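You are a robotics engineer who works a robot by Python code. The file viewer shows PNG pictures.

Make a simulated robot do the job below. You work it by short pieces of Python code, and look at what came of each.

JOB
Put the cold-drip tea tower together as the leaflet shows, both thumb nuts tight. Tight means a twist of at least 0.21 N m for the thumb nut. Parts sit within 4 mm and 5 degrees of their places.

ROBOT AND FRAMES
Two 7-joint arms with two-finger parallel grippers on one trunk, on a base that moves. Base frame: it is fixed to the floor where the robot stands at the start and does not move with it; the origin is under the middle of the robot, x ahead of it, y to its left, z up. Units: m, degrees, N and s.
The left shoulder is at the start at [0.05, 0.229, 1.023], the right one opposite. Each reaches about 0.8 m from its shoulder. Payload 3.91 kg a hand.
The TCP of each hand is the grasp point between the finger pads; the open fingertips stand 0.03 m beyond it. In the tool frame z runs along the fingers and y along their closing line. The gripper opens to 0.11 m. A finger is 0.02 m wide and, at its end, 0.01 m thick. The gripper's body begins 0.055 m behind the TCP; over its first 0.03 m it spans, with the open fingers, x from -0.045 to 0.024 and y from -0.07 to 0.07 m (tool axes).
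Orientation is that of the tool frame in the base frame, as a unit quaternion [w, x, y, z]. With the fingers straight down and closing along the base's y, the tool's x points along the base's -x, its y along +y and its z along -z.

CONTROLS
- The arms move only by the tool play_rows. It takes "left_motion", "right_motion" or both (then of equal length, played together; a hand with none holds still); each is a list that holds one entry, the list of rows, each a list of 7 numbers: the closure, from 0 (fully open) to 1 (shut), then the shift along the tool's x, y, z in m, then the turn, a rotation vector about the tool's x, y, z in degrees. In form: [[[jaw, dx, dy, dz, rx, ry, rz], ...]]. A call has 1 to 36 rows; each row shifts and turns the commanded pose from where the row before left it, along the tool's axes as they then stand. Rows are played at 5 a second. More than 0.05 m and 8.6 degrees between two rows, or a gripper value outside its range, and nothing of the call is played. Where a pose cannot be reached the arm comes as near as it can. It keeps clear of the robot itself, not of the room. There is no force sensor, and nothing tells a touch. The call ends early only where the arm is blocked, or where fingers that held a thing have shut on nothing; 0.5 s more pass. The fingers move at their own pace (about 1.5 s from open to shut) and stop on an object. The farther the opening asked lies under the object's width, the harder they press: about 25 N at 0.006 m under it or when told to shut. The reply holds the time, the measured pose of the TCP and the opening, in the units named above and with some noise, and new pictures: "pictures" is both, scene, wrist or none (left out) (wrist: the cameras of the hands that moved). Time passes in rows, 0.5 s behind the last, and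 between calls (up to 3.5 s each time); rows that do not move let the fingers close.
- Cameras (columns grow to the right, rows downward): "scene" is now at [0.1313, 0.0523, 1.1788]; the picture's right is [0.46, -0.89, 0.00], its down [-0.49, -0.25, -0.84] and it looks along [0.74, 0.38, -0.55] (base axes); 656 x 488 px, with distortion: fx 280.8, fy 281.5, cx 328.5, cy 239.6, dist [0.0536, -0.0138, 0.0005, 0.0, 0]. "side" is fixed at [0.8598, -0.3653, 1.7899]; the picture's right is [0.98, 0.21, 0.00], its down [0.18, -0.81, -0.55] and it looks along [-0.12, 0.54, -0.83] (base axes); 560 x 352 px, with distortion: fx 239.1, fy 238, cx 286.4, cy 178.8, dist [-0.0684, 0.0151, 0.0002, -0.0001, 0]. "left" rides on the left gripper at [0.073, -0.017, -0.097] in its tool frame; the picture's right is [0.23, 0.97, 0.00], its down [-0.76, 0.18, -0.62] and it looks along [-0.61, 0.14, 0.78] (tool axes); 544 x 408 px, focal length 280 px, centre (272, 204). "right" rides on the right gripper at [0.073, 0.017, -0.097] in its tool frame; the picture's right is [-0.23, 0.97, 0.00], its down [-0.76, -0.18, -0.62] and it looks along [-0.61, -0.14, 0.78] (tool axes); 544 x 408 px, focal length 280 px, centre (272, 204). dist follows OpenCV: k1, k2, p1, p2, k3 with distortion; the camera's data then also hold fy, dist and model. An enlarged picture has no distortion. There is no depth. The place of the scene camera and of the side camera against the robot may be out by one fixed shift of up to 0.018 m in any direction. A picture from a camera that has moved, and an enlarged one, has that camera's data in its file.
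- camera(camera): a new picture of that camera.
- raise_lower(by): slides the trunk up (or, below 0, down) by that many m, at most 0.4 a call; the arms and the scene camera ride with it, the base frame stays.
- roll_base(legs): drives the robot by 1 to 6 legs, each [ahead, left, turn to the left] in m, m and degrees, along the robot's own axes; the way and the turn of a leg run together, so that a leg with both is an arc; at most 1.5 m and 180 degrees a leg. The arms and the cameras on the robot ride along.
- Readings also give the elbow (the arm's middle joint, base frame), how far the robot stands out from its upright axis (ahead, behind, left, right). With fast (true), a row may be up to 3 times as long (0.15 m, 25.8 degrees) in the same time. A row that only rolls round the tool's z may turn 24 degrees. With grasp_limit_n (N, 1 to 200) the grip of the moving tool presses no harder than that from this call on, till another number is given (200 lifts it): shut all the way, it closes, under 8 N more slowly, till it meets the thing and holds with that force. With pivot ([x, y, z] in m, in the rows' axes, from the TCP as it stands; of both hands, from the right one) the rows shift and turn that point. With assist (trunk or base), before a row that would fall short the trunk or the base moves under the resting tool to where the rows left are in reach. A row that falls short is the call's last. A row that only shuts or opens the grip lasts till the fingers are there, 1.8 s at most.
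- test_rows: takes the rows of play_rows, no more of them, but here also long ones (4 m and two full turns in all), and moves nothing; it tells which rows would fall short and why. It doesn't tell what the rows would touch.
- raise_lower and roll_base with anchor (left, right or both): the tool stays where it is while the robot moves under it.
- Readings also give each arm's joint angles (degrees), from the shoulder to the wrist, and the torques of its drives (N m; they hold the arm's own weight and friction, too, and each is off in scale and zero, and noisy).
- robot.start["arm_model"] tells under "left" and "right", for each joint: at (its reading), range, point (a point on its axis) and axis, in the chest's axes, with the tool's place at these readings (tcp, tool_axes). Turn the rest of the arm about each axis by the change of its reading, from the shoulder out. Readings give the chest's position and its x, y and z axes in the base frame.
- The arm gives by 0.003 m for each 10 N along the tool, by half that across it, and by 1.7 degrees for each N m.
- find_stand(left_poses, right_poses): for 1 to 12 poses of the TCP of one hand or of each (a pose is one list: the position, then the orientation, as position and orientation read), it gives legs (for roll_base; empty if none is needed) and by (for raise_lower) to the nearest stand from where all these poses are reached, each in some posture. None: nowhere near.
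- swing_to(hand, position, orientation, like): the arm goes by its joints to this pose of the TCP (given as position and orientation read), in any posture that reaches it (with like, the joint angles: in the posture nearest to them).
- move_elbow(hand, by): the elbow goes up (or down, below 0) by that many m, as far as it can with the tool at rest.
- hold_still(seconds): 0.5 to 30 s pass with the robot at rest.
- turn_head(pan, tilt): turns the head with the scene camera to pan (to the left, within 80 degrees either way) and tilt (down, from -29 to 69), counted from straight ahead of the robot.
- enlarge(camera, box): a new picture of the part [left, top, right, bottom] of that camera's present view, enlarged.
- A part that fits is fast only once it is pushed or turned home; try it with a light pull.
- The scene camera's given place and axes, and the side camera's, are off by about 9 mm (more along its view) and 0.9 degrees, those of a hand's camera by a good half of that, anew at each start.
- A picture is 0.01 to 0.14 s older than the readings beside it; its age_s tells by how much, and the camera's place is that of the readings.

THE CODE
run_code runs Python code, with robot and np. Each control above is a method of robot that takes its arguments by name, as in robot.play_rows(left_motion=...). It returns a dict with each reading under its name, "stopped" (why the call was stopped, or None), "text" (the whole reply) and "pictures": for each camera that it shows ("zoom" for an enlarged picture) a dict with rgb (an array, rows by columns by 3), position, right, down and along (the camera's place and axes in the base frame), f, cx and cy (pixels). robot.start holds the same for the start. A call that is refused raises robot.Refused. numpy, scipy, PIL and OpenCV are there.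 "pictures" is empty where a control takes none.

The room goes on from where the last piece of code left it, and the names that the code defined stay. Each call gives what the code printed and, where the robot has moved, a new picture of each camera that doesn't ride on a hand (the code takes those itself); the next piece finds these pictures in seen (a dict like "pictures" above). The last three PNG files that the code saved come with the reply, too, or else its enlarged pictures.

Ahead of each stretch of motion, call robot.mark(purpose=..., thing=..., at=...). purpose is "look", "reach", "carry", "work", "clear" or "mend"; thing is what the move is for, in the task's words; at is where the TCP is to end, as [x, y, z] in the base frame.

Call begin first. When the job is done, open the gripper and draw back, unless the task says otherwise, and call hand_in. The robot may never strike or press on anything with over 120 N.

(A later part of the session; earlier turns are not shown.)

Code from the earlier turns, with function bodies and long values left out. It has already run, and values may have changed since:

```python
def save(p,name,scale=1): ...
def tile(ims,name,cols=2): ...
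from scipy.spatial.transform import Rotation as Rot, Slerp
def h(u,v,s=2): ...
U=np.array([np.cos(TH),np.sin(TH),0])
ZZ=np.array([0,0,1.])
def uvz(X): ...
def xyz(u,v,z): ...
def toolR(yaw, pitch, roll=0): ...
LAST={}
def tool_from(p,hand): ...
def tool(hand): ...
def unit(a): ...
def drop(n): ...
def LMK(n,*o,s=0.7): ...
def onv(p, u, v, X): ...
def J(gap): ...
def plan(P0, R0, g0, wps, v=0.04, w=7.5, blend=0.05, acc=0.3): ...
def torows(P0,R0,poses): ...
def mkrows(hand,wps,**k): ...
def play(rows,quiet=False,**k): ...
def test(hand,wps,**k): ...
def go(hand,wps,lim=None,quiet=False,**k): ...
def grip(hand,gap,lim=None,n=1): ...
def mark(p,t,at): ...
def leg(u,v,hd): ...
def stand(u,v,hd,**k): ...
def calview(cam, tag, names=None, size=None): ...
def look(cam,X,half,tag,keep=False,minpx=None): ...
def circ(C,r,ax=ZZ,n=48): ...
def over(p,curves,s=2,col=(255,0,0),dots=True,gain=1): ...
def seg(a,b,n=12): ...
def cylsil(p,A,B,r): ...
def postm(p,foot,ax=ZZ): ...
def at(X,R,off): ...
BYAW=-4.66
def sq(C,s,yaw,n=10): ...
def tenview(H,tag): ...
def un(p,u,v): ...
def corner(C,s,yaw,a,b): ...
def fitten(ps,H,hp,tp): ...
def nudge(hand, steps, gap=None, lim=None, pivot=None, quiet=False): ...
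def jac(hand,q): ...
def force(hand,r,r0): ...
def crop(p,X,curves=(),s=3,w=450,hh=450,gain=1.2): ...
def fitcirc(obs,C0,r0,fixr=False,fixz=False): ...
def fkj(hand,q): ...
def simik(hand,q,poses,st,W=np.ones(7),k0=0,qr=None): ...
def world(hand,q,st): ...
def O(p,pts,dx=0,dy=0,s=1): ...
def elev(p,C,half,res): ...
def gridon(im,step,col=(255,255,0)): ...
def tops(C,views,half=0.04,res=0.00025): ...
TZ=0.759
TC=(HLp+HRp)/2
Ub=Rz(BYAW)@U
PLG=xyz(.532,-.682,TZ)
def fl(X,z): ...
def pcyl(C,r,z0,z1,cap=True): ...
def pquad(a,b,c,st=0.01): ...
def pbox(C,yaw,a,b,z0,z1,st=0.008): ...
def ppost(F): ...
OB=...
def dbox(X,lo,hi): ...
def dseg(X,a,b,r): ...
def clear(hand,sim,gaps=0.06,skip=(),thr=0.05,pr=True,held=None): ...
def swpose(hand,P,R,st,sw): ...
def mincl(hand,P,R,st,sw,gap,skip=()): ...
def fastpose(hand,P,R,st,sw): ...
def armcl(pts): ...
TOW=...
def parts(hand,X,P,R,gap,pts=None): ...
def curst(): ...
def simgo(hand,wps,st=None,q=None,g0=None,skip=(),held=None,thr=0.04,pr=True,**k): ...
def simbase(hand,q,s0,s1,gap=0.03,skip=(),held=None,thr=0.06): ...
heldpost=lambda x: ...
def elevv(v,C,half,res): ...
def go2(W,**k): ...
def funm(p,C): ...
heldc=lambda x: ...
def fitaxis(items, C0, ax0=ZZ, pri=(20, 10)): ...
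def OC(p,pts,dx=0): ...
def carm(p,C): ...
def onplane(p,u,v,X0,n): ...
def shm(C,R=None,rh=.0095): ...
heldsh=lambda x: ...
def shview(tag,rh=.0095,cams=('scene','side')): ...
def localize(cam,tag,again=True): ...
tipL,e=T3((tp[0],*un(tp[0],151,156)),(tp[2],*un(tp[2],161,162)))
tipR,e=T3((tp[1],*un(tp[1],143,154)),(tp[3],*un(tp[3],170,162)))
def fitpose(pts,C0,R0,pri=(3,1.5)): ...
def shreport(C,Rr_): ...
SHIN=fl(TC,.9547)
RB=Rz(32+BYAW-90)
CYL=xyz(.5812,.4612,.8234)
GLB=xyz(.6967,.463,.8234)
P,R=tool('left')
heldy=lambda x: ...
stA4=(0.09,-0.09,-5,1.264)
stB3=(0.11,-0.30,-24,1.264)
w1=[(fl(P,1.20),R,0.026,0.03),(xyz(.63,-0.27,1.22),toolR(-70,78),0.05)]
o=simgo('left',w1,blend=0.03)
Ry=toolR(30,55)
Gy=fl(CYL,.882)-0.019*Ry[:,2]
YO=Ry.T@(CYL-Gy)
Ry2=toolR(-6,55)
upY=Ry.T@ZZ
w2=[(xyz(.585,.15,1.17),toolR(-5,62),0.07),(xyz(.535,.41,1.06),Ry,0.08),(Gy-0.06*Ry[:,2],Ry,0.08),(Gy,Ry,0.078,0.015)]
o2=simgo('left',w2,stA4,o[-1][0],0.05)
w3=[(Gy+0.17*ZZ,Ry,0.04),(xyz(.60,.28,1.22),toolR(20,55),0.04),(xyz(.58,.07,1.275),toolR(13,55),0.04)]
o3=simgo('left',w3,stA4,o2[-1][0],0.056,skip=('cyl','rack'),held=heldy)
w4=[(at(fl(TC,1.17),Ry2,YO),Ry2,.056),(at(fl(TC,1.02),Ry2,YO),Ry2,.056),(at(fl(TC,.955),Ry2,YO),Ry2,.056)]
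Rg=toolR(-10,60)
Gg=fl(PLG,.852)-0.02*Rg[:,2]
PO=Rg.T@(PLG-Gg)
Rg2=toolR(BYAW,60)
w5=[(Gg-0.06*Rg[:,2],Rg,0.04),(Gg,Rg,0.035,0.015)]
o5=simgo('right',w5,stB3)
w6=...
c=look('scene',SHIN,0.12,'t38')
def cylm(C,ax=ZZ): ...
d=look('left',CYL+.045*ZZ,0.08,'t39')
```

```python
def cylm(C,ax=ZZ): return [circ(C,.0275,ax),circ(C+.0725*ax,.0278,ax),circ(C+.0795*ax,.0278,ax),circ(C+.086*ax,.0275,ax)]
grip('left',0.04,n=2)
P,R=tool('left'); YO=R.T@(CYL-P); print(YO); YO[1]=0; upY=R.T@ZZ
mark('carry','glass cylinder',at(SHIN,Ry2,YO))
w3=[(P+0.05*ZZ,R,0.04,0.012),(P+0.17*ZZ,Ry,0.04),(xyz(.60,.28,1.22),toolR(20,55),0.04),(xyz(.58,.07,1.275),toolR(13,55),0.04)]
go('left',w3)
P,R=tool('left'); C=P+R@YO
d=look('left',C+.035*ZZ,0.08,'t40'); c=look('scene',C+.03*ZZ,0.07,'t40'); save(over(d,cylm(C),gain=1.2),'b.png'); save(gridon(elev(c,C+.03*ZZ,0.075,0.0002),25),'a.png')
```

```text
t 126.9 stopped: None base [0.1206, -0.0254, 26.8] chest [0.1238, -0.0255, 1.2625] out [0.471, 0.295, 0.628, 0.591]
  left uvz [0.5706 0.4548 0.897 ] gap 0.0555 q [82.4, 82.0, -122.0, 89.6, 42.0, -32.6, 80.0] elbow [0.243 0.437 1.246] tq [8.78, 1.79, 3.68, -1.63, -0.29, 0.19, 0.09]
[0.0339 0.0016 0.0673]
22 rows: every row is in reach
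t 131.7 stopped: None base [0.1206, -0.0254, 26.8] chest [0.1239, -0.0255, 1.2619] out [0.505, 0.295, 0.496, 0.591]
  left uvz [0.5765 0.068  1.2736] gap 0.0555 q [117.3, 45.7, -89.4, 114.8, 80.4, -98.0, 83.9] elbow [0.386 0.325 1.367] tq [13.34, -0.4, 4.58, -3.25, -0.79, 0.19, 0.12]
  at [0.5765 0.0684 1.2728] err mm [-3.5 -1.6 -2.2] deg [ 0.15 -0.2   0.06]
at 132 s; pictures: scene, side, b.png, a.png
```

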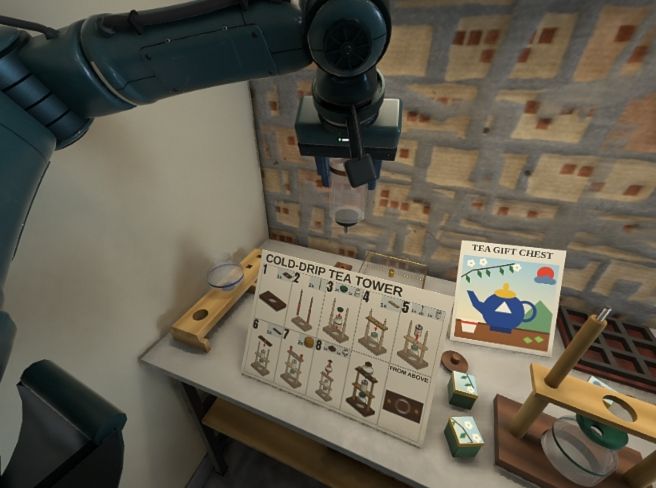

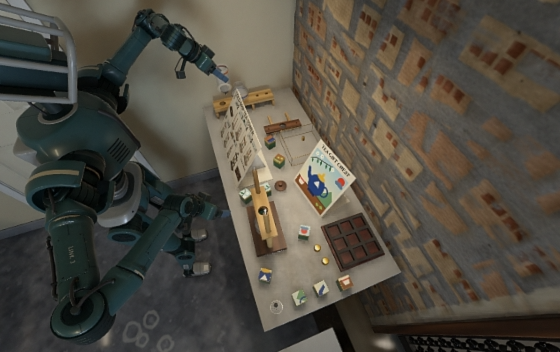

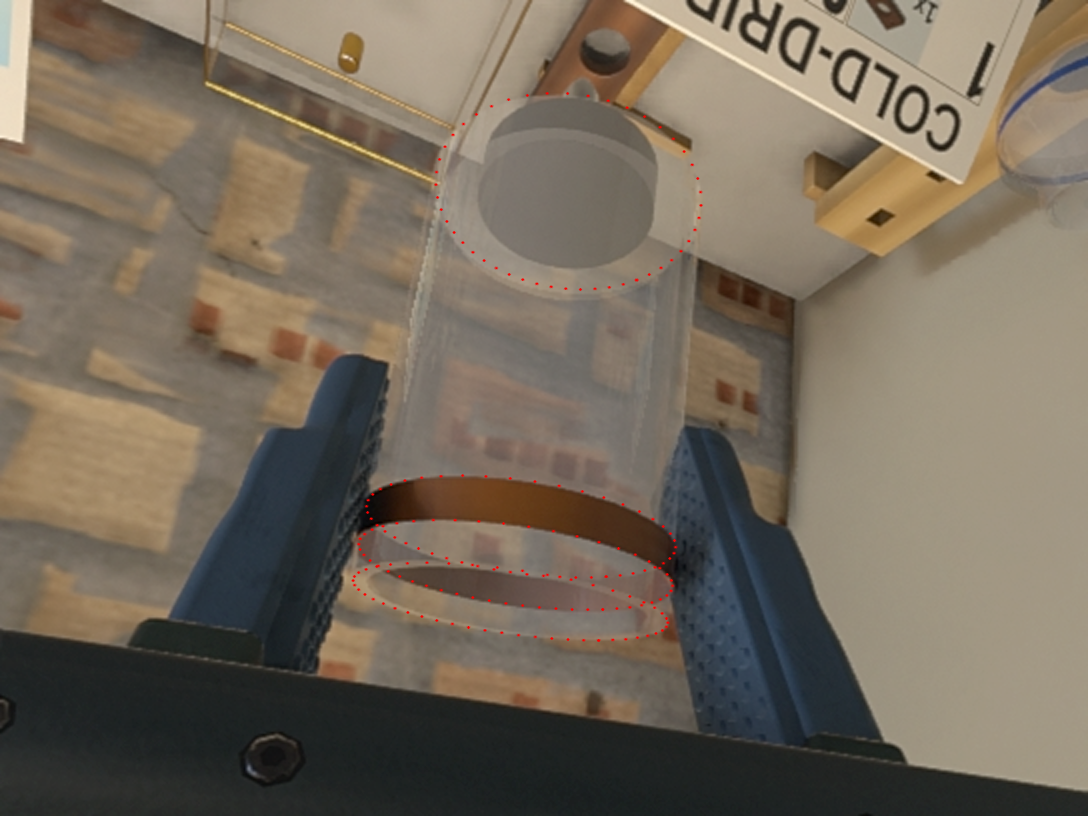

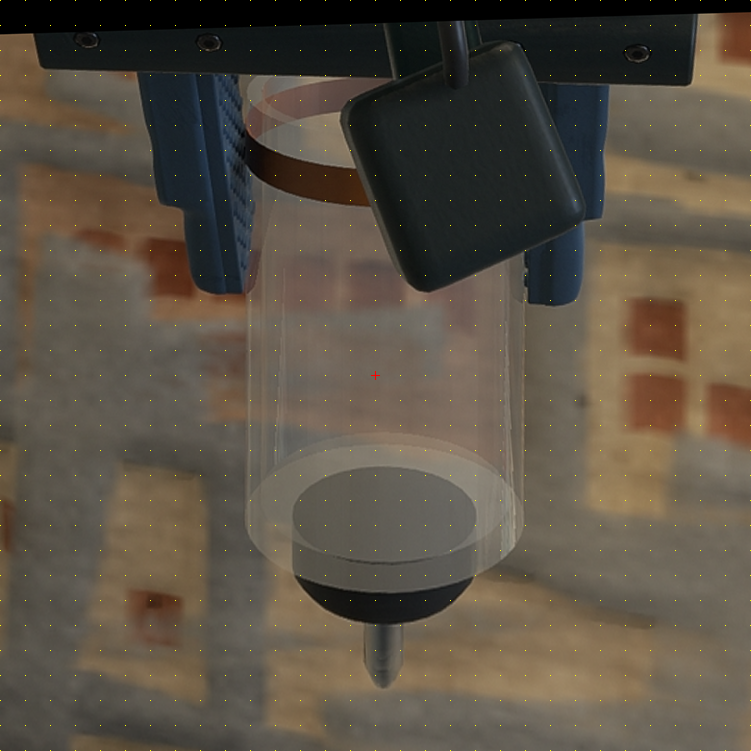

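```python
OB.pop('cyl')
stand(*stB3[:3])
calview('scene','t41'); localize('scene','t41',False)
pk=[look('scene',fl(PLG,.85),0.03,'t41',True),look('side',fl(PLG,.85),0.03,'t41',True)]
hs=look('scene',SHIN,0.04,'t41',True)
tile(tops(fl(PLG,.860),[pk[0],pk[1],('right','t2')],0.03,0.00015)+tops(SHIN,[hs],0.03,0.00015),'c.png',4)
w4=[(at(fl(TC,1.17),Ry2,YO),Ry2,.04),(at(fl(TC,1.02),Ry2,YO),Ry2,.04),(at(SHIN+0.019*ZZ,Ry2,YO),Ry2,.04,0.012)]
simgo('left',[(a_,b_,.056) for a_,b_,*_ in w4],g0=0.056,skip=('shelfIn',),held=heldy); simgo('right',w5)
go2({'left':w4,'right':w5},v=0.035)
def cylm(C,ax=ZZ): return [circ(C,.0275,ax),circ(C+.0725*ax,.0278,ax),circ(C+.086*ax,.0275,ax),circ(C,.0182,ax),circ(C-.012*ax,.0182,ax)]
P,R=tool('left'); C=P+R@YO; print(uvz(C-SHIN)*1e3)
d=look('left',SHIN+.01*ZZ,0.035,'t42'); b=look('side',SHIN+.03*ZZ,0.04,'t42')
save(over(d,cylm(C)+[circ(SHIN,.0195,n=90)],gain=1.2),'a.png'); save(crop(b,SHIN+.03*ZZ,cylm(C)+[circ(SHIN,.0195,n=90)],s=4,w=700,hh=800),'b.png')
```

```text
t 134.5 stopped: None base [0.2551, -0.1926, 7.8] chest [0.2552, -0.1978, 1.2616] out [0.505, 0.295, 0.496, 0.592]
  left uvz [ 0.6227 -0.3105  1.2735] gap 0.0555 q [117.3, 45.8, -89.4, 114.8, 80.4, -98.0, 83.8] elbow [ 0.52  -0.007  1.368] tq [13.41, -0.34, 4.09, -3.84, -0.72, 0.16, 0.1]
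  right uvz [ 0.3495 -0.6424  1.0289] gap 0.0977 q [102.3, 76.6, -119.3, 137.2, -108.4, 49.1, -164.5] elbow [ 0.024 -0.842  1.273] tq [5.52, -1.45, 4.47, 1.62, -0.1, -0.41, -0.05]
stand [ 0.1143 -0.2985] -24.2
('scene', 't41') 28; 
scene median image offset mm [ 0.46 -0.47] spread [0.11 0.11]
view fix [-0.2   0.31 -0.41] [ 0.05 -0.06  0.16] rms 0.1
  q end [  95.   34. -107.  121.   53.  -86.  110.] elbow [ 0.558 -0.08   1.28 ] margins [53. 57. 40. 22. 84. 17. 62.] min|q6| 86.0 err 0.0
  clearance mm [(26, 'body', 'postL', 25), (28, 'body', 'postR', 25), (31, 'held', 'funnel', 25), (34, 'finger', 'postL', 22), (34, 'finger', 'postR', 25)]
  q end [  76.   39. -114.   93. -137.   42. -113.] elbow [ 0.212 -0.798  1.193] margins [68. 62. 27.  7. 27. 66.  8.] min|q6| 42.0 err 0.0
  clearance mm [(11, 'finger', 'plunger', 23)]
14 rows: every row is in reach
13 rows: every row is in reach
t 137.5 stopped: None base [0.2552, -0.1927, 7.8] chest [0.2552, -0.1977, 1.2618] out [0.558, 0.295, 0.452, 0.483]
  left uvz [ 0.5833 -0.3696  1.0476] gap 0.0555 q [94.5, 34.2, -106.5, 120.8, 52.2, -86.3, 109.8] elbow [ 0.556 -0.077  1.28 ] tq [14.68, 0.43, 4.42, -0.67, -0.65, -0.06, 0.13]
  right uvz [ 0.5214 -0.6804  0.8694] gap 0.0343 q [75.9, 39.3, -113.4, 92.6, -136.9, 41.9, -113.1] elbow [ 0.214 -0.797  1.193] tq [10.25, 0.07, 5.33, 1.33, -0.36, -0.18, 0.01]
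   left at [ 0.5837 -0.3696  1.0487] err mm [ 0.8 -0.1  0.4] deg [-0.33  0.14 -0.15]
   right at [ 0.5236 -0.6793  0.8685] err mm [ 1.5  1.  -0.8] deg [-0.24  0.07  0.2 ]
[ 0.6125 -0.5345 19.4151]
at 138 s; pictures: scene, side, c.png, a.png, b.png
```

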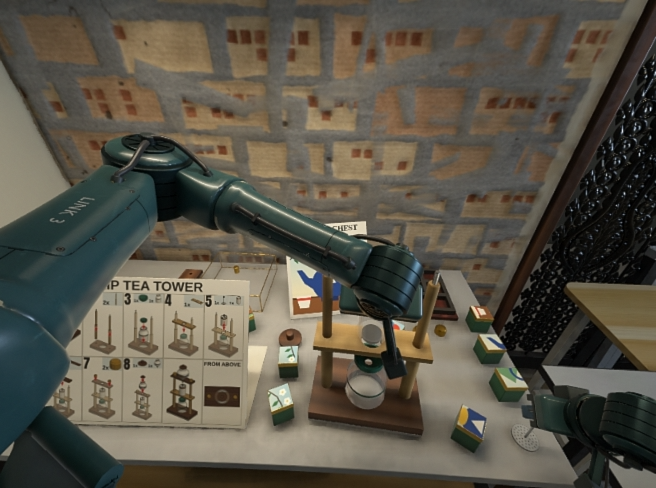

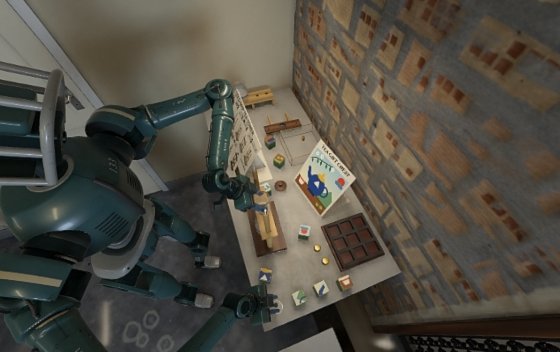

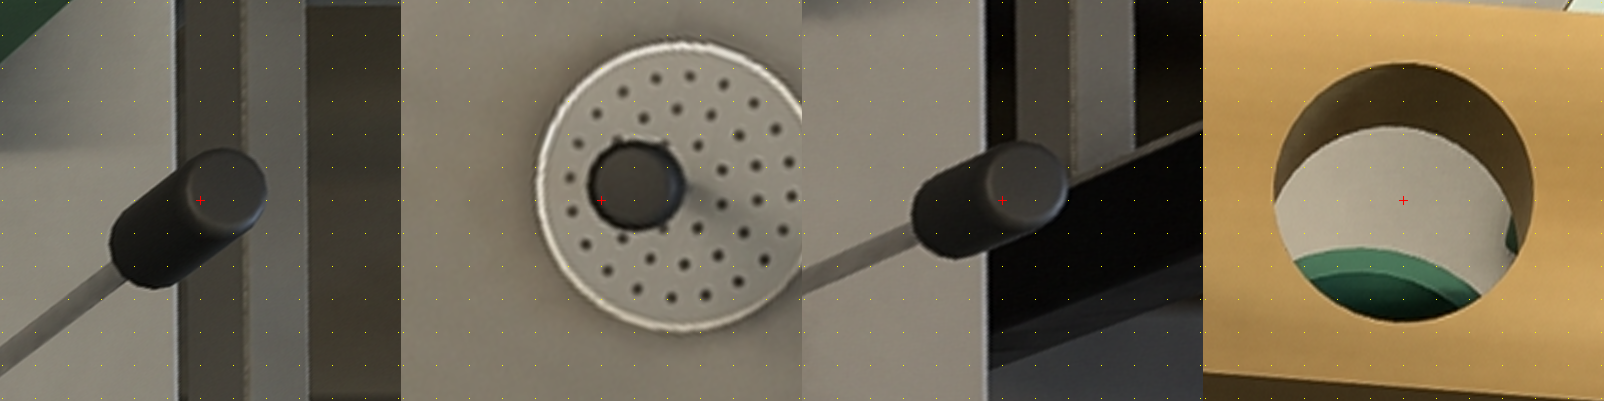

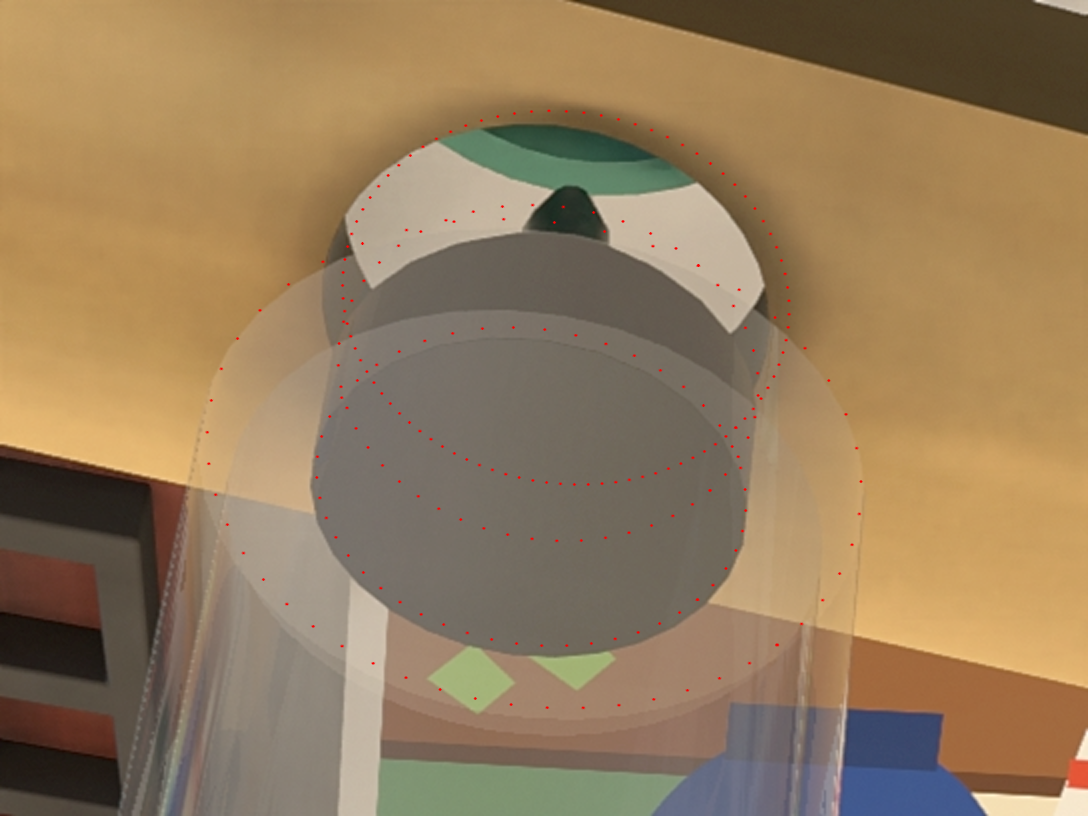

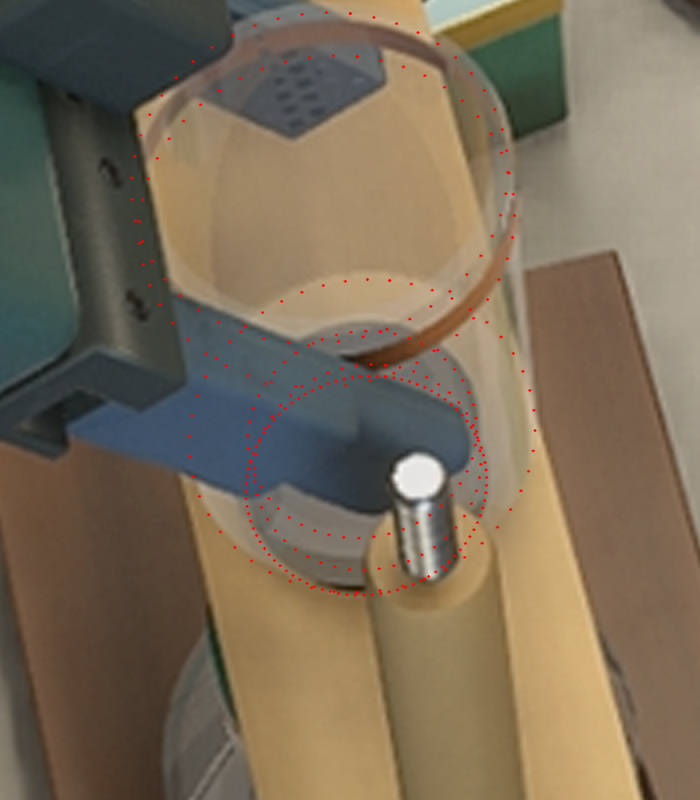

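```python
H1,_=fitcirc(O(d,[(535,124),(440,141),(346,215),(322,290),(697,184),(765,288),(769,320)],s=2),SHIN,.0195,fixz=True)
S1,_=fitcirc(O(d,[(505,337),(311,485),(747,515),(555,657),(380,370),(660,380),(380,603),(700,610)],s=2),C,.0182,fixz=True)
S2,_=fitcirc(O(d,[(540,231),(430,249),(372,290),(660,268),(730,333)],s=2),C-.011*ZZ,.0182,fixr=True,fixz=True)
print(uvz(S1-H1)*1e3,uvz(S2-H1)*1e3)
c=look('scene',SHIN+.01*ZZ,0.03,'t42'); localize('scene','t42')
SHIN=SHIN+0.0011*U
tile([crop(c,SHIN+.01*ZZ,cylm(C)+[circ(SHIN,.0195,n=90)],s=3,w=700,hh=700),crop(b,SHIN+.01*ZZ,s=7,w=700,hh=700)],'a.png')
```

```text
circle [ 0.5953 -0.3722  0.9547] d mm [ 1.75 -1.5   0.  ] r 19.74 rms 0.03
circle [ 0.5956 -0.3712  0.9741] d mm [1.38 0.02 0.  ] r 18.63 rms 0.04
circle [ 0.5957 -0.3713  0.9631] d mm [ 1.46 -0.07  0.  ] r 18.2 rms 0.04
[ 0.2423  0.9782 19.4151] [0.319  0.8929 8.4151]
('scene', 't42') 22; 
scene median image offset mm [ 0.21 -0.47] spread [0.12 0.09]
view fix [-0.16  0.13 -0.4 ] [ 0.04 -0.03  0.17] rms 0.1
at 138 s; pictures: a.png
```

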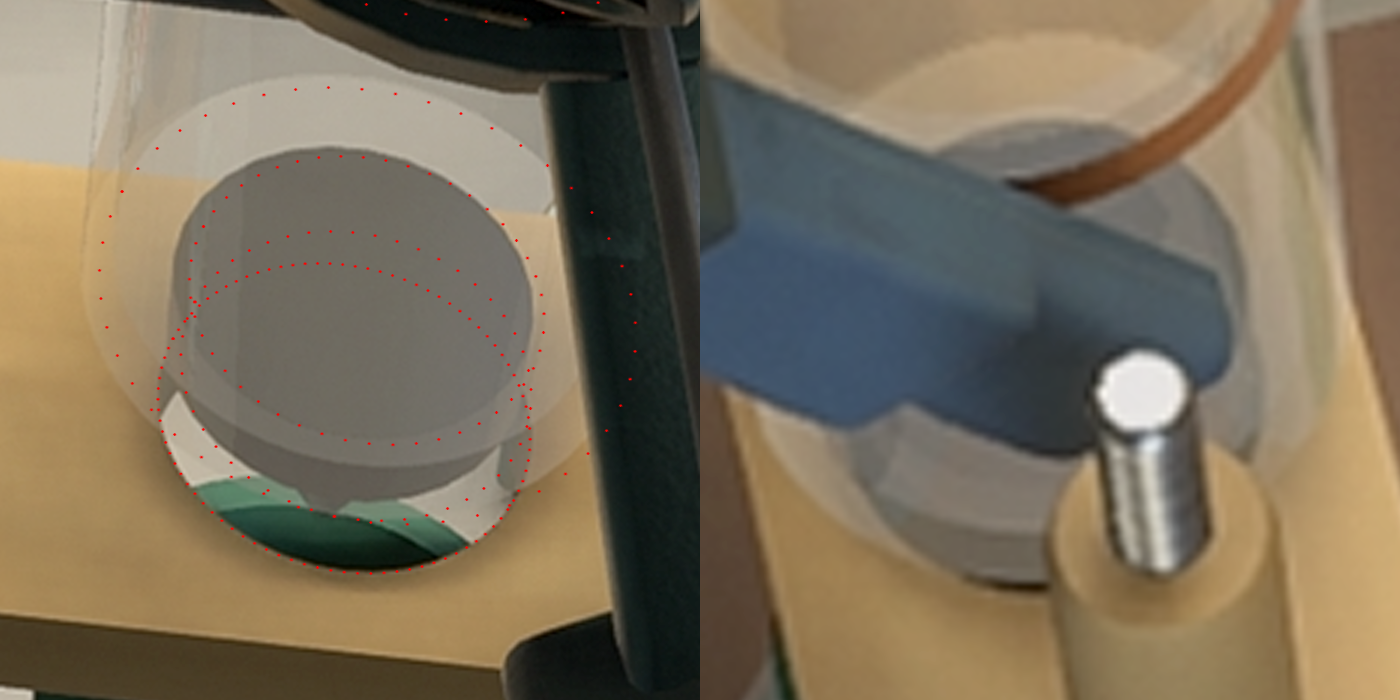

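```python
r0=LAST
r=nudge('left',[(0,-0.9,-4,2),(0,0,-10,3)],pivot=YO); F=force('left',r,r0)
if F[2]>-4:
    r=nudge('left',[(0,0,-7,3)],pivot=YO); F=force('left',r,r0)
P,R=tool('left'); C=P+R@YO; print(uvz(C-SHIN)*1e3)
c=look('scene',SHIN+.01*ZZ,0.03,'t43'); d=look('left',SHIN+.01*ZZ,0.035,'t43')
tile([crop(c,SHIN+.01*ZZ,cylm(SHIN),s=3,w=700,hh=700),crop(d,SHIN+.01*ZZ,cylm(SHIN),s=1.7,w=700,hh=700)],'a.png')
PLG=xyz(.5341,-.6868,TZ)
def plm(C,ax=ZZ): return [circ(C,.024,ax),circ(C+.003*ax,.024,ax),circ(C+.083*ax,.0068,ax,16),circ(C+.099*ax,.0068,ax,16)]
e=look('right',PLG+.05*ZZ,0.08,'t43'); save(over(e,plm(PLG),gain=1.2),'b.png')
```

```text
t 138.8 stopped: None base [0.2552, -0.1927, 7.8] chest [0.2551, -0.1977, 1.2618] out [0.558, 0.295, 0.451, 0.483]
  left uvz [ 0.5832 -0.3686  1.035 ] gap 0.0555 q [92.8, 33.9, -107.5, 120.1, 50.1, -85.5, 110.4] elbow [ 0.557 -0.078  1.274] tq [14.45, 0.53, 4.57, -0.67, -0.7, -0.1, 0.14]
  moved mm [  0.7   0.9 -15. ] deg [-0.06  0.09 -0.  ] now [ 0.5845 -0.3687  1.0337]
  hand pushes (N, uvz) [-0.   0.1  0.1] twist [-0.02 -0.05  0.01]
t 139.9 stopped: None base [0.2552, -0.1927, 7.8] chest [0.2545, -0.1988, 1.265] out [0.557, 0.295, 0.448, 0.482]
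  left uvz [ 0.5842 -0.3687  1.0292] gap 0.0555 q [92.6, 33.2, -108.8, 119.5, 49.3, -84.9, 111.2] elbow [ 0.56  -0.085  1.269] tq [11.56, 1.05, 2.55, -0.42, -0.37, 0.36, 0.2]
  moved mm [-1.  -1.8 -4. ] deg [ 0.27 -0.24  0.13] now [ 0.5831 -0.3708  1.0296]
  hand pushes (N, uvz) [ 0.2  1.6 -7.4] twist [-0.57 -0.31 -0.29]
[-0.839  -1.4483  0.3673]
at 140 s; pictures: scene, side, a.png, b.png
```

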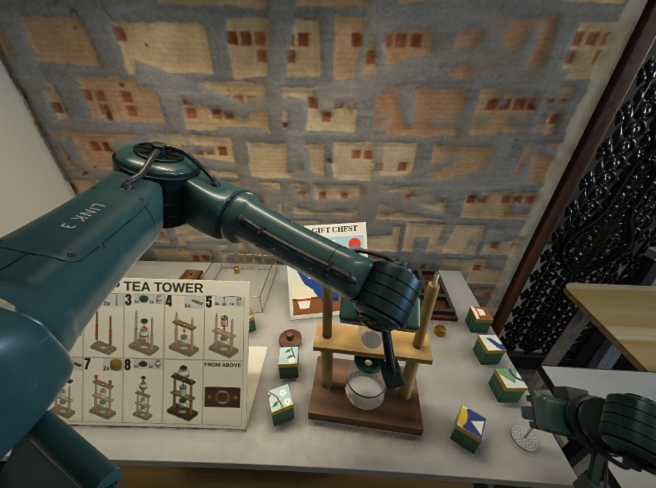

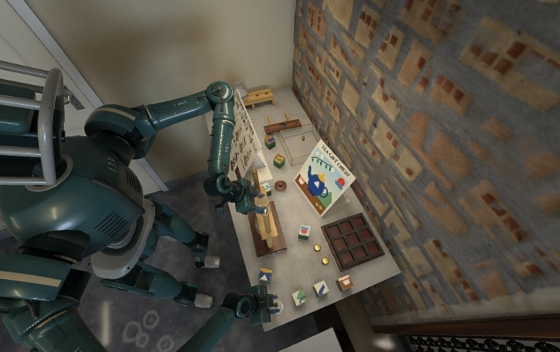

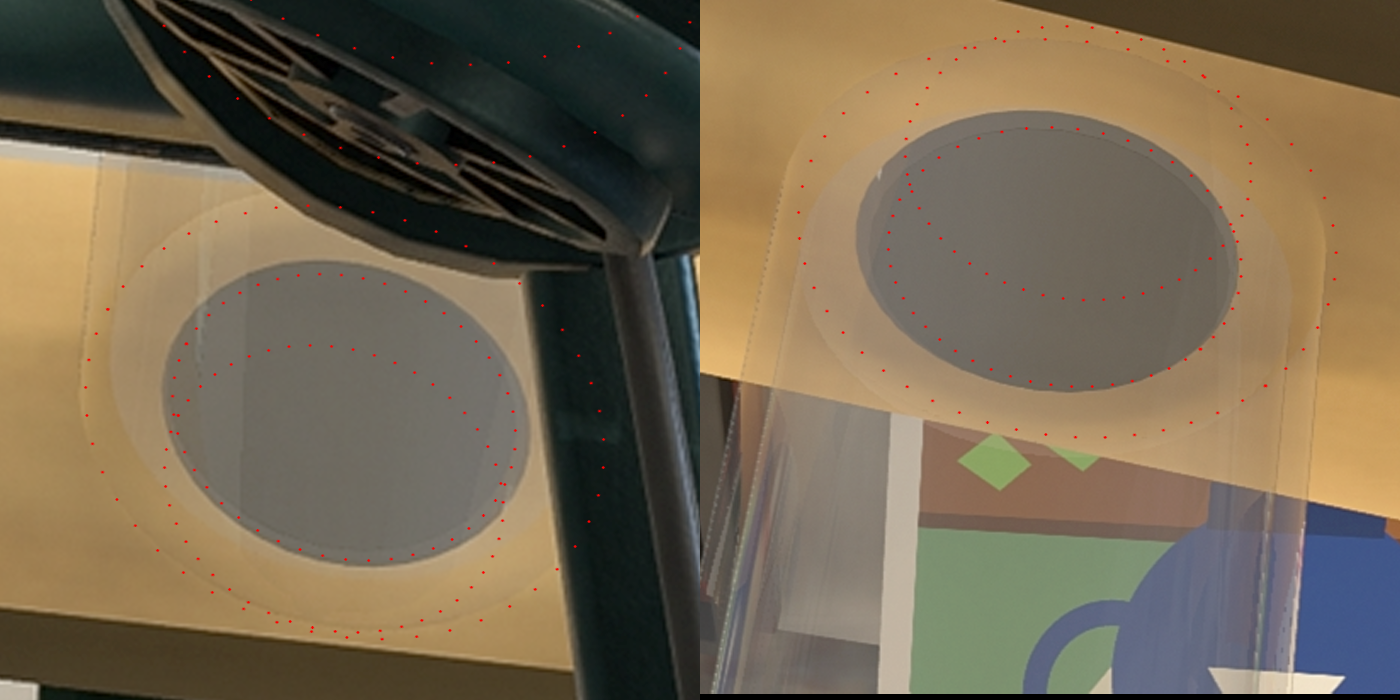

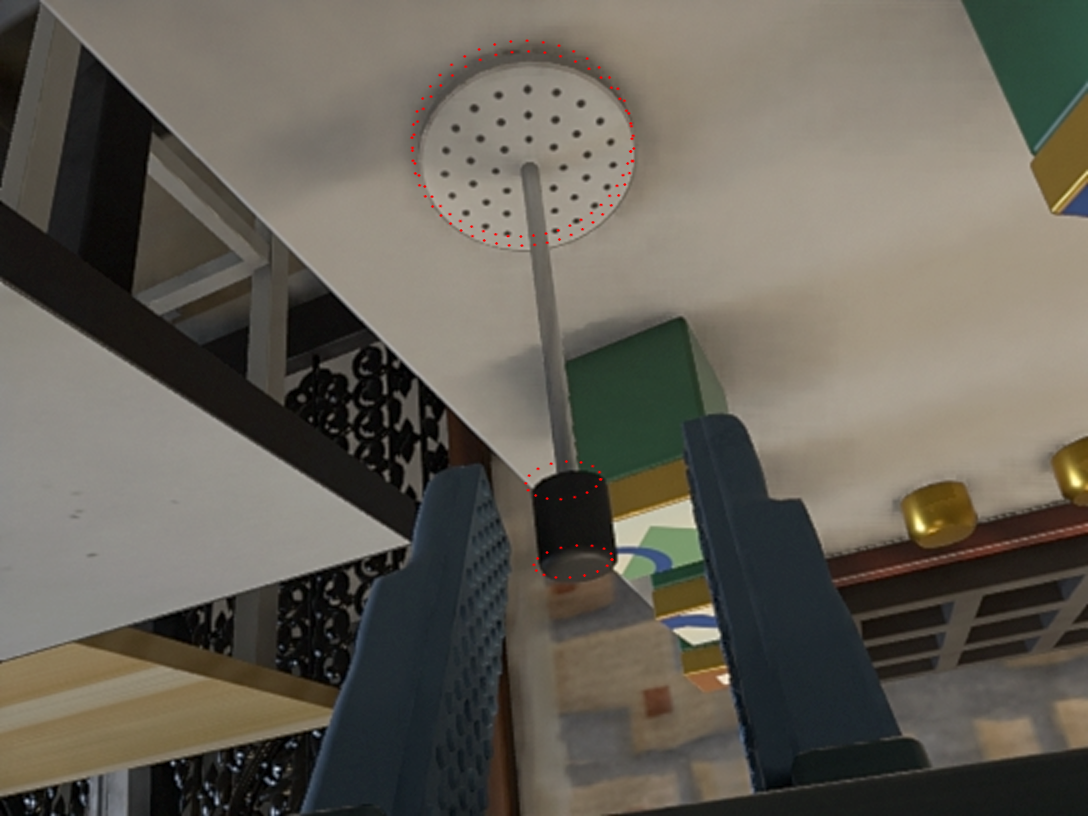

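```python
Pr,Rr=tool_from(e,'right')
Kc,_=fitcirc(O(e,[(528,62),(420,155),(636,150),(500,248),(600,228),(450,92),(605,88)],s=2),PLG+.004*ZZ,.0235,fixz=True)
Kn=onv(e,*h(575,525),Kc); print('knob in tool',Rr.T@(Kn-Pr))
dy=(Rr.T@(Kn-Pr))[1]
P,R=tool('left'); mark('clear','glass cylinder',xyz(.70,.03,1.2))
up=R.T@ZZ*0.001
play({'left':[[J(0.056),*up,0,0,0],[J(0.078),0,0,0,0,0,0]],'right':[[J(0.03),0,dy/2,0,0,0,0],[J(0.025),0,dy/2,0,0,0,0]]})
mark('reach','filter',Gg)
grip('right',0.0,n=2)
OB['cylIn']=pcyl(SHIN,.028,.955,1.041,False); OB.pop('plunger')
P,R=tool('left'); Pr,Rr=tool('right'); PO=Rr.T@(Kc-.004*ZZ-Pr); print(PO); PO[1]=0; upP=Rr.T@ZZ
heldp=lambda x:dseg(x,PO+0.02*upP,PO+0.021*upP,0.031)
wl=[(P-0.05*R[:,2],R,0.078),(xyz(.555,-.365,1.21),toolR(-4,72),0.078),(xyz(.63,-.24,1.22),toolR(5,84),0.078),(xyz(.71,.02,1.19),toolR(12,90),0.078)]
wr=[(at(fl(PLG,0.97),Rr,PO),Rr,0,0.025),(at(xyz(.51,-.47,1.075),Rg2,PO),Rg2,0),(at(fl(TC-0.075*Ub,1.08),Rg2,PO),Rg2,0),(at(fl(SHIN,1.075),Rg2,PO),Rg2,0),(at(fl(SHIN,1.048),Rg2,PO),Rg2,0,0.012)]
simgo('left',wl); simgo('right',wr,held=heldp,skip=('table',),blend=0.04)
A=plan(P,R,.078,wl,blend=0.04); B=plan(Pr,Rr,0,wr,blend=0.04); print('hands apart',min(np.linalg.norm(A[min(i,len(A)-1)][0]-B[i][0]) for i in range(len(B))))
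assert LAST['left_finger_gap']>0.07 and 0.009<LAST['right_finger_gap']<0.016
mark('carry','filter',at(SHIN+.004*ZZ,Rg2,PO))
go2({'left':wl,'right':wr},blend=0.04)
def plm(C,ax=ZZ): return [circ(C+.004*ax,.0235,ax),circ(C+.084*ax,.0068,ax,16)]
def plview(tag):
    P,R=tool('right'); C=P+R@PO; print(uvz(C-SHIN)*1e3); cur=plm(C)+[circ(SHIN+.086*ZZ,.0275,n=90),circ(SHIN+.0725*ZZ,.0278,n=90)]; X=SHIN+.09*ZZ
    e=look('right',X,0.04,tag); b=look('side',X,0.04,tag); c=look('scene',X,0.04,tag)
    save(over(e,cur,gain=1.2),'a.png'); tile([crop(b,X,cur,s=5,w=650,hh=650),crop(c,X,cur,s=2,w=650,hh=650)],'b.png'); return e,b,c,C
e,b,c,C=plview('t44')
```

```text
circle [ 0.5357 -0.6863  0.763 ] d mm [1.64 0.5  0.  ] r 23.76 rms 0.22
knob in tool [-0.0024 -0.0038  0.0223]
t 140.5 stopped: None base [0.2552, -0.1928, 7.8] chest [0.2549, -0.1987, 1.2648] out [0.557, 0.295, 0.448, 0.485]
  left uvz [ 0.5847 -0.3695  1.0276] gap 0.0783 q [92.4, 33.1, -109.0, 119.5, 49.0, -84.9, 111.4] elbow [ 0.558 -0.08   1.266] tq [13.57, 0.94, 4.1, -0.52, -0.59, -0.05, 0.13]
  right uvz [ 0.5215 -0.684   0.87  ] gap 0.0255 q [75.8, 39.7, -113.5, 92.4, -136.9, 41.3, -113.4] elbow [ 0.211 -0.8    1.197] tq [10.41, 0.61, 5.33, 1.5, -0.29, -0.17, -0.02]
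t 141.5 stopped: None base [0.2552, -0.1927, 7.8] chest [0.255, -0.1986, 1.2648] out [0.556, 0.295, 0.448, 0.485]
  right uvz [ 0.5215 -0.6839  0.87  ] gap 0.0129 q [75.8, 39.7, -113.5, 92.4, -136.9, 41.3, -113.5] elbow [ 0.211 -0.8    1.197] tq [10.38, 0.59, 5.27, 1.45, -0.39, -0.14, 0.02]
[ 0.0434 -0.0006  0.1039]
  q end [ 107.   78.  -90.   80.   91. -107.   38.] elbow [0.444 0.127 1.29 ] margins [61. 56. 38. 19. 65.  8. 59.] min|q6| 85.0 err 0.0
  clearance mm [(10, 'finger', 'cylIn', 0), (22, 'finger', 'postR', 0), (24, 'finger', 'postL', 2), (28, 'body', 'postL', 0), (29, 'body', 'postR', 0), (37, 'body', 'cylIn', 0)]
  q end [ 108.   -2.  -97.   90. -102.   74. -103.] elbow [ 0.346 -0.626  1.357] margins [57. 21. 34. 26. 27. 36. 48.] min|q6| 41.0 err 0.0
  clearance mm [(8, 'held', 'cylIn', 56), (35, 'held', 'tin4', 0), (36, 'held', 'postR', 39)]
hands apart 0.3515249048110437
19 rows: every row is in reach
23 rows: right hand would fall short: row 18, 23 (row 18: the arm would meet the other arm; short by 0.04 m and 0.0 degrees; the last pose is in reach with the trunk moved by -0.05 m; with assist the robot looks for a place from which the rows are in reach)
Traceback (most recent call last):
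  File "code75", line 20, in <module>
    go2({'left':wl,'right':wr},blend=0.04)
    ~~~^^^^^^^^^^^^^^^^^^^^^^^^^^^^^^^^^^^
  File "code45", line 4, in go2
    if not test(hd,w,**k): raise Exception('not in reach')
                           ^^^^^^^^^^^^^^^^^^^^^^^^^^^^^^^
Exception: not in reach
at 142 s; pictures: scene, side
```

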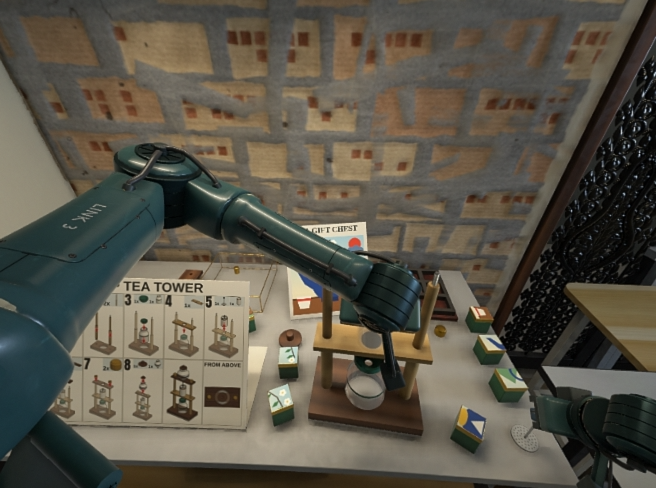

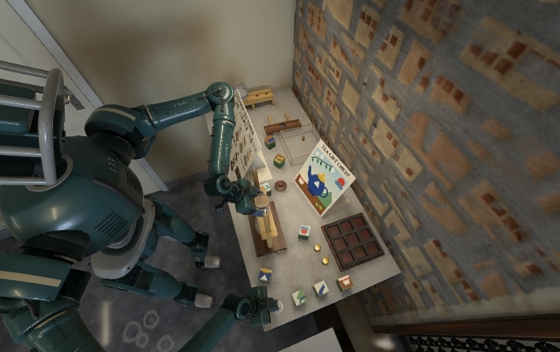

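```python
def go2(W,**k):
    rows={hd:mkrows(hd,w,**k) for hd,w in W.items()}; n=max(len(r) for r in rows.values()); assert n<=36,n
    rows={hd:r+[[r[-1][0],0,0,0,0,0,0]]*(n-len(r)) for hd,r in rows.items()}
    t=robot.test_rows(**{hd+'_motion':[x] for hd,x in rows.items()})['text']; print(n,'rows:',t)
    if not t.startswith('every row is in reach'): raise Exception('not in reach')
    r=play(rows)
    for hd,w in W.items():
        P,R=tool(hd); print('  ',hd,'at',uvz(P),'err mm',(uvz(P-w[-1][0])*1e3).round(1),'deg',uvz(Rot.from_matrix(R@w[-1][1].T).as_rotvec(degrees=True)).round(2))
    if r['stopped']: raise Exception('stopped')
    return r
wl[-1]=(xyz(.71,.02,1.15),toolR(12,90),0.078)
go2({'left':wl,'right':wr},blend=0.04)
def plm(C,ax=ZZ): return [circ(C+.004*ax,.0235,ax),circ(C+.084*ax,.0068,ax,16)]
def plview(tag):
    P,R=tool('right'); C=P+R@PO; print(uvz(C-SHIN)*1e3); cur=plm(C)+[circ(SHIN+.086*ZZ,.0275,n=90),circ(SHIN+.0725*ZZ,.0278,n=90)]; X=SHIN+.09*ZZ
    localize('scene',tag)
    e=look('right',X,0.04,tag); b=look('side',X,0.04,tag); c=look('scene',X,0.04,tag)
    save(over(e,cur,gain=1.2),'a.png'); tile([crop(b,X,cur,s=5,w=650,hh=650),crop(c,X,cur,s=2,w=650,hh=650)],'b.png'); return e,b,c,C
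e,b,c,C=plview('t44')
```

```text
23 rows: every row is in reach
t 146.4 stopped: None base [0.2552, -0.1928, 7.8] chest [0.2552, -0.1974, 1.2621] out [0.485, 0.295, 0.596, 0.295]
  left uvz [0.7105 0.0203 1.1502] gap 0.0783 q [99.9, 79.9, -87.4, 82.6, 90.0, -102.4, 38.5] elbow [0.441 0.134 1.275] tq [10.48, -1.14, 4.14, -0.95, -0.03, 0.1, 0.1]
  right uvz [ 0.5815 -0.3727  1.1601] gap 0.0129 q [107.9, -1.0, -96.8, 90.4, -101.1, 74.0, -103.9] elbow [ 0.344 -0.626  1.353] tq [10.39, 1.1, 5.78, -1.68, -0.77, -0.16, 0.08]
   left at [0.7102 0.0191 1.1514] err mm [ 0.2 -0.9  1.4] deg [ 0.06 -0.16 -0.03]
   right at [ 0.5816 -0.3725  1.1595] err mm [ 1.2 -3.  -0.2] deg [ 0.16  0.17 -0.18]
[ 0.9143 -2.6945 93.0347]
('scene', 't44') 29; 
scene median image offset mm [ 0.11 -0.45] spread [0.15 0.09]
view fix [-0.03  0.12 -0.49] [0.02 0.04 0.13] rms 0.1
at 146 s; pictures: scene, side, a.png, b.png
```

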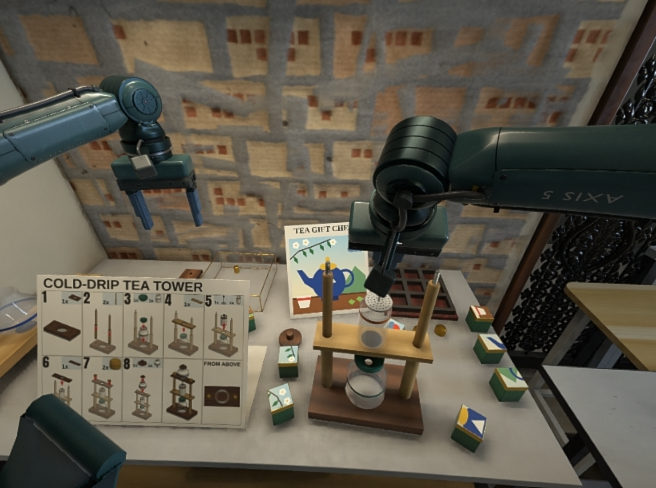

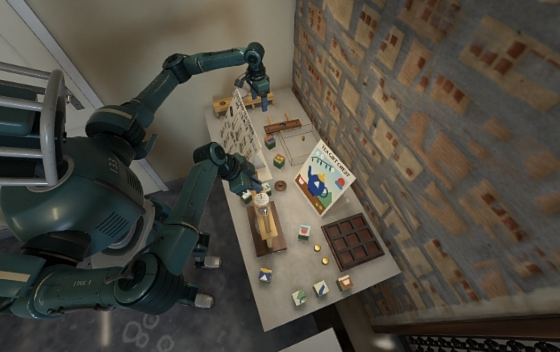

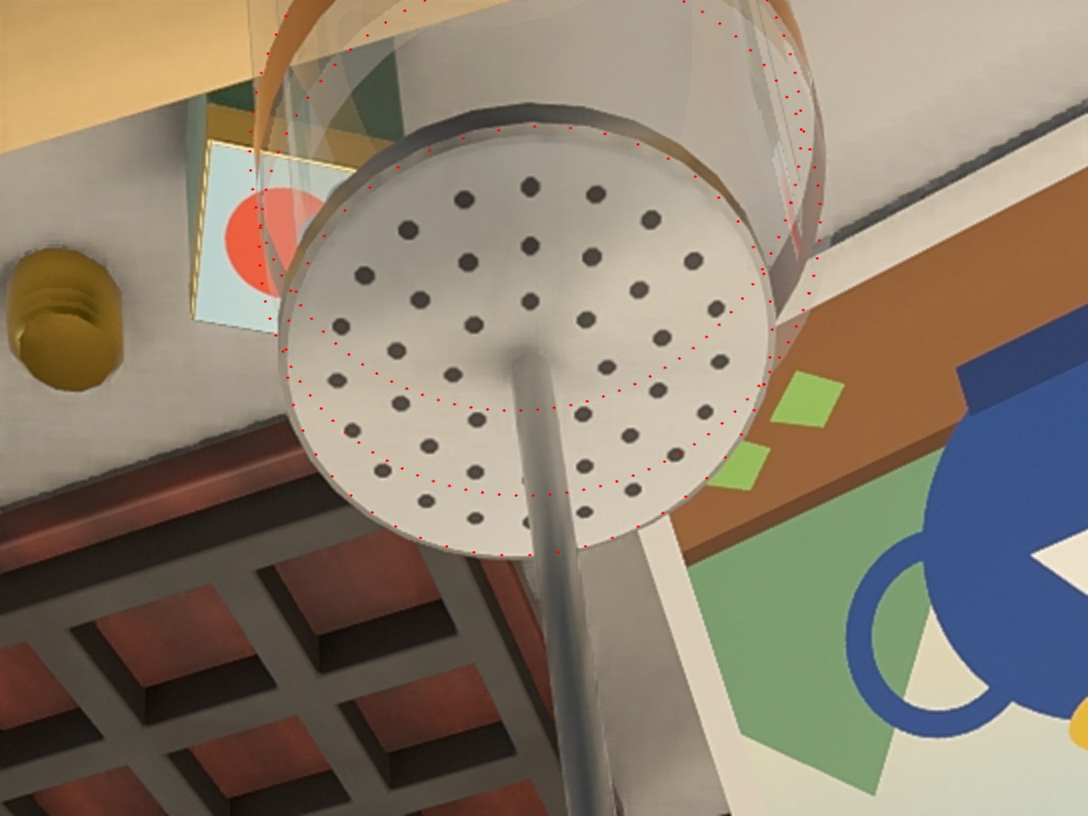

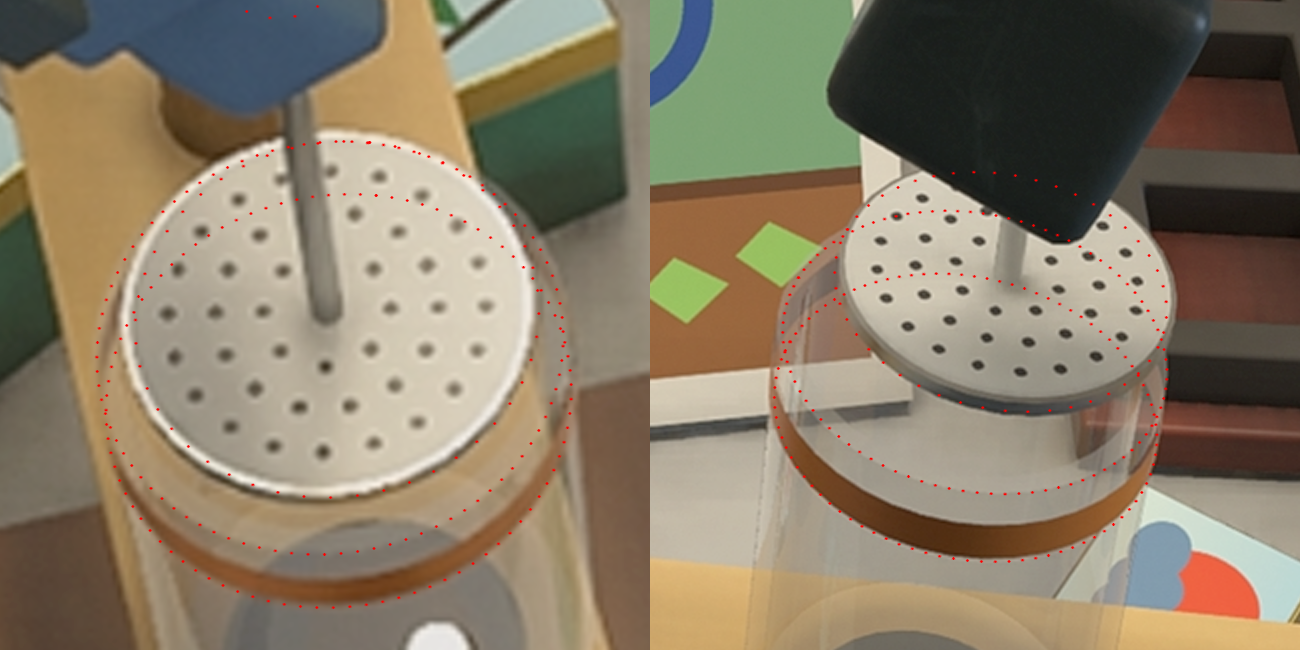

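```python
D1,_=fitcirc(OC(b,[(335,129),(120,320),(320,499),(539,300),(185,188),(480,182),(175,440),(480,432)])+OC(c,[(837,262),(1020,402),(1177,300),(880,348),(1140,368),(870,200),(1150,232)],650),C+.004*ZZ,.024)
B1,_=fitcirc(OC(b,[(340,602),(200,560),(480,553),(555,455),(125,475)])+OC(c,[(990,557),(860,521),(1110,517),(790,450),(770,395)],650),SHIN+.0725*ZZ,.0278,fixr=True)
off=uvz(D1-B1)*1e3; print(off)
r0=LAST; P,R=tool('right'); PO=R.T@(D1-.004*ZZ-P)
assert abs(off[0])<3 and abs(off[1])<5
r=nudge('right',[(-off[0],-off[1],-4,2)],pivot=PO)
e,b,c,C=plview('t45')
```

```text
circle [ 0.5948 -0.374   1.0547] d mm [-0.81 -0.59  2.97] r 24.0 rms 0.25
circle [ 0.5952 -0.3702  1.0278] d mm [0.52 0.5  0.62] r 27.79 rms 0.25
[-0.4174 -3.7884 26.8837]
t 147.1 stopped: None base [0.2552, -0.1927, 7.8] chest [0.2551, -0.1973, 1.2621] out [0.483, 0.295, 0.596, 0.295]
  right uvz [ 0.5812 -0.3707  1.157 ] gap 0.0129 q [107.6, -1.6, -97.2, 90.2, -101.5, 73.8, -103.4] elbow [ 0.348 -0.627  1.351] tq [10.25, 1.46, 5.55, -2.17, -0.71, -0.17, 0.03]
  moved mm [-0.5  3.1 -4.4] deg [ 0.01 -0.06 -0.08] now [ 0.581  -0.3694  1.1551]
[-0.3509 -0.2295 91.6325]
('scene', 't45') 29; 
scene median image offset mm [ 0.05 -0.41] spread [0.17 0.08]
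view fix [-0.04  0.07 -0.49] [0.07 0.03 0.1 ] rms 0.12
at 147 s; pictures: scene, side, a.png, b.png
```

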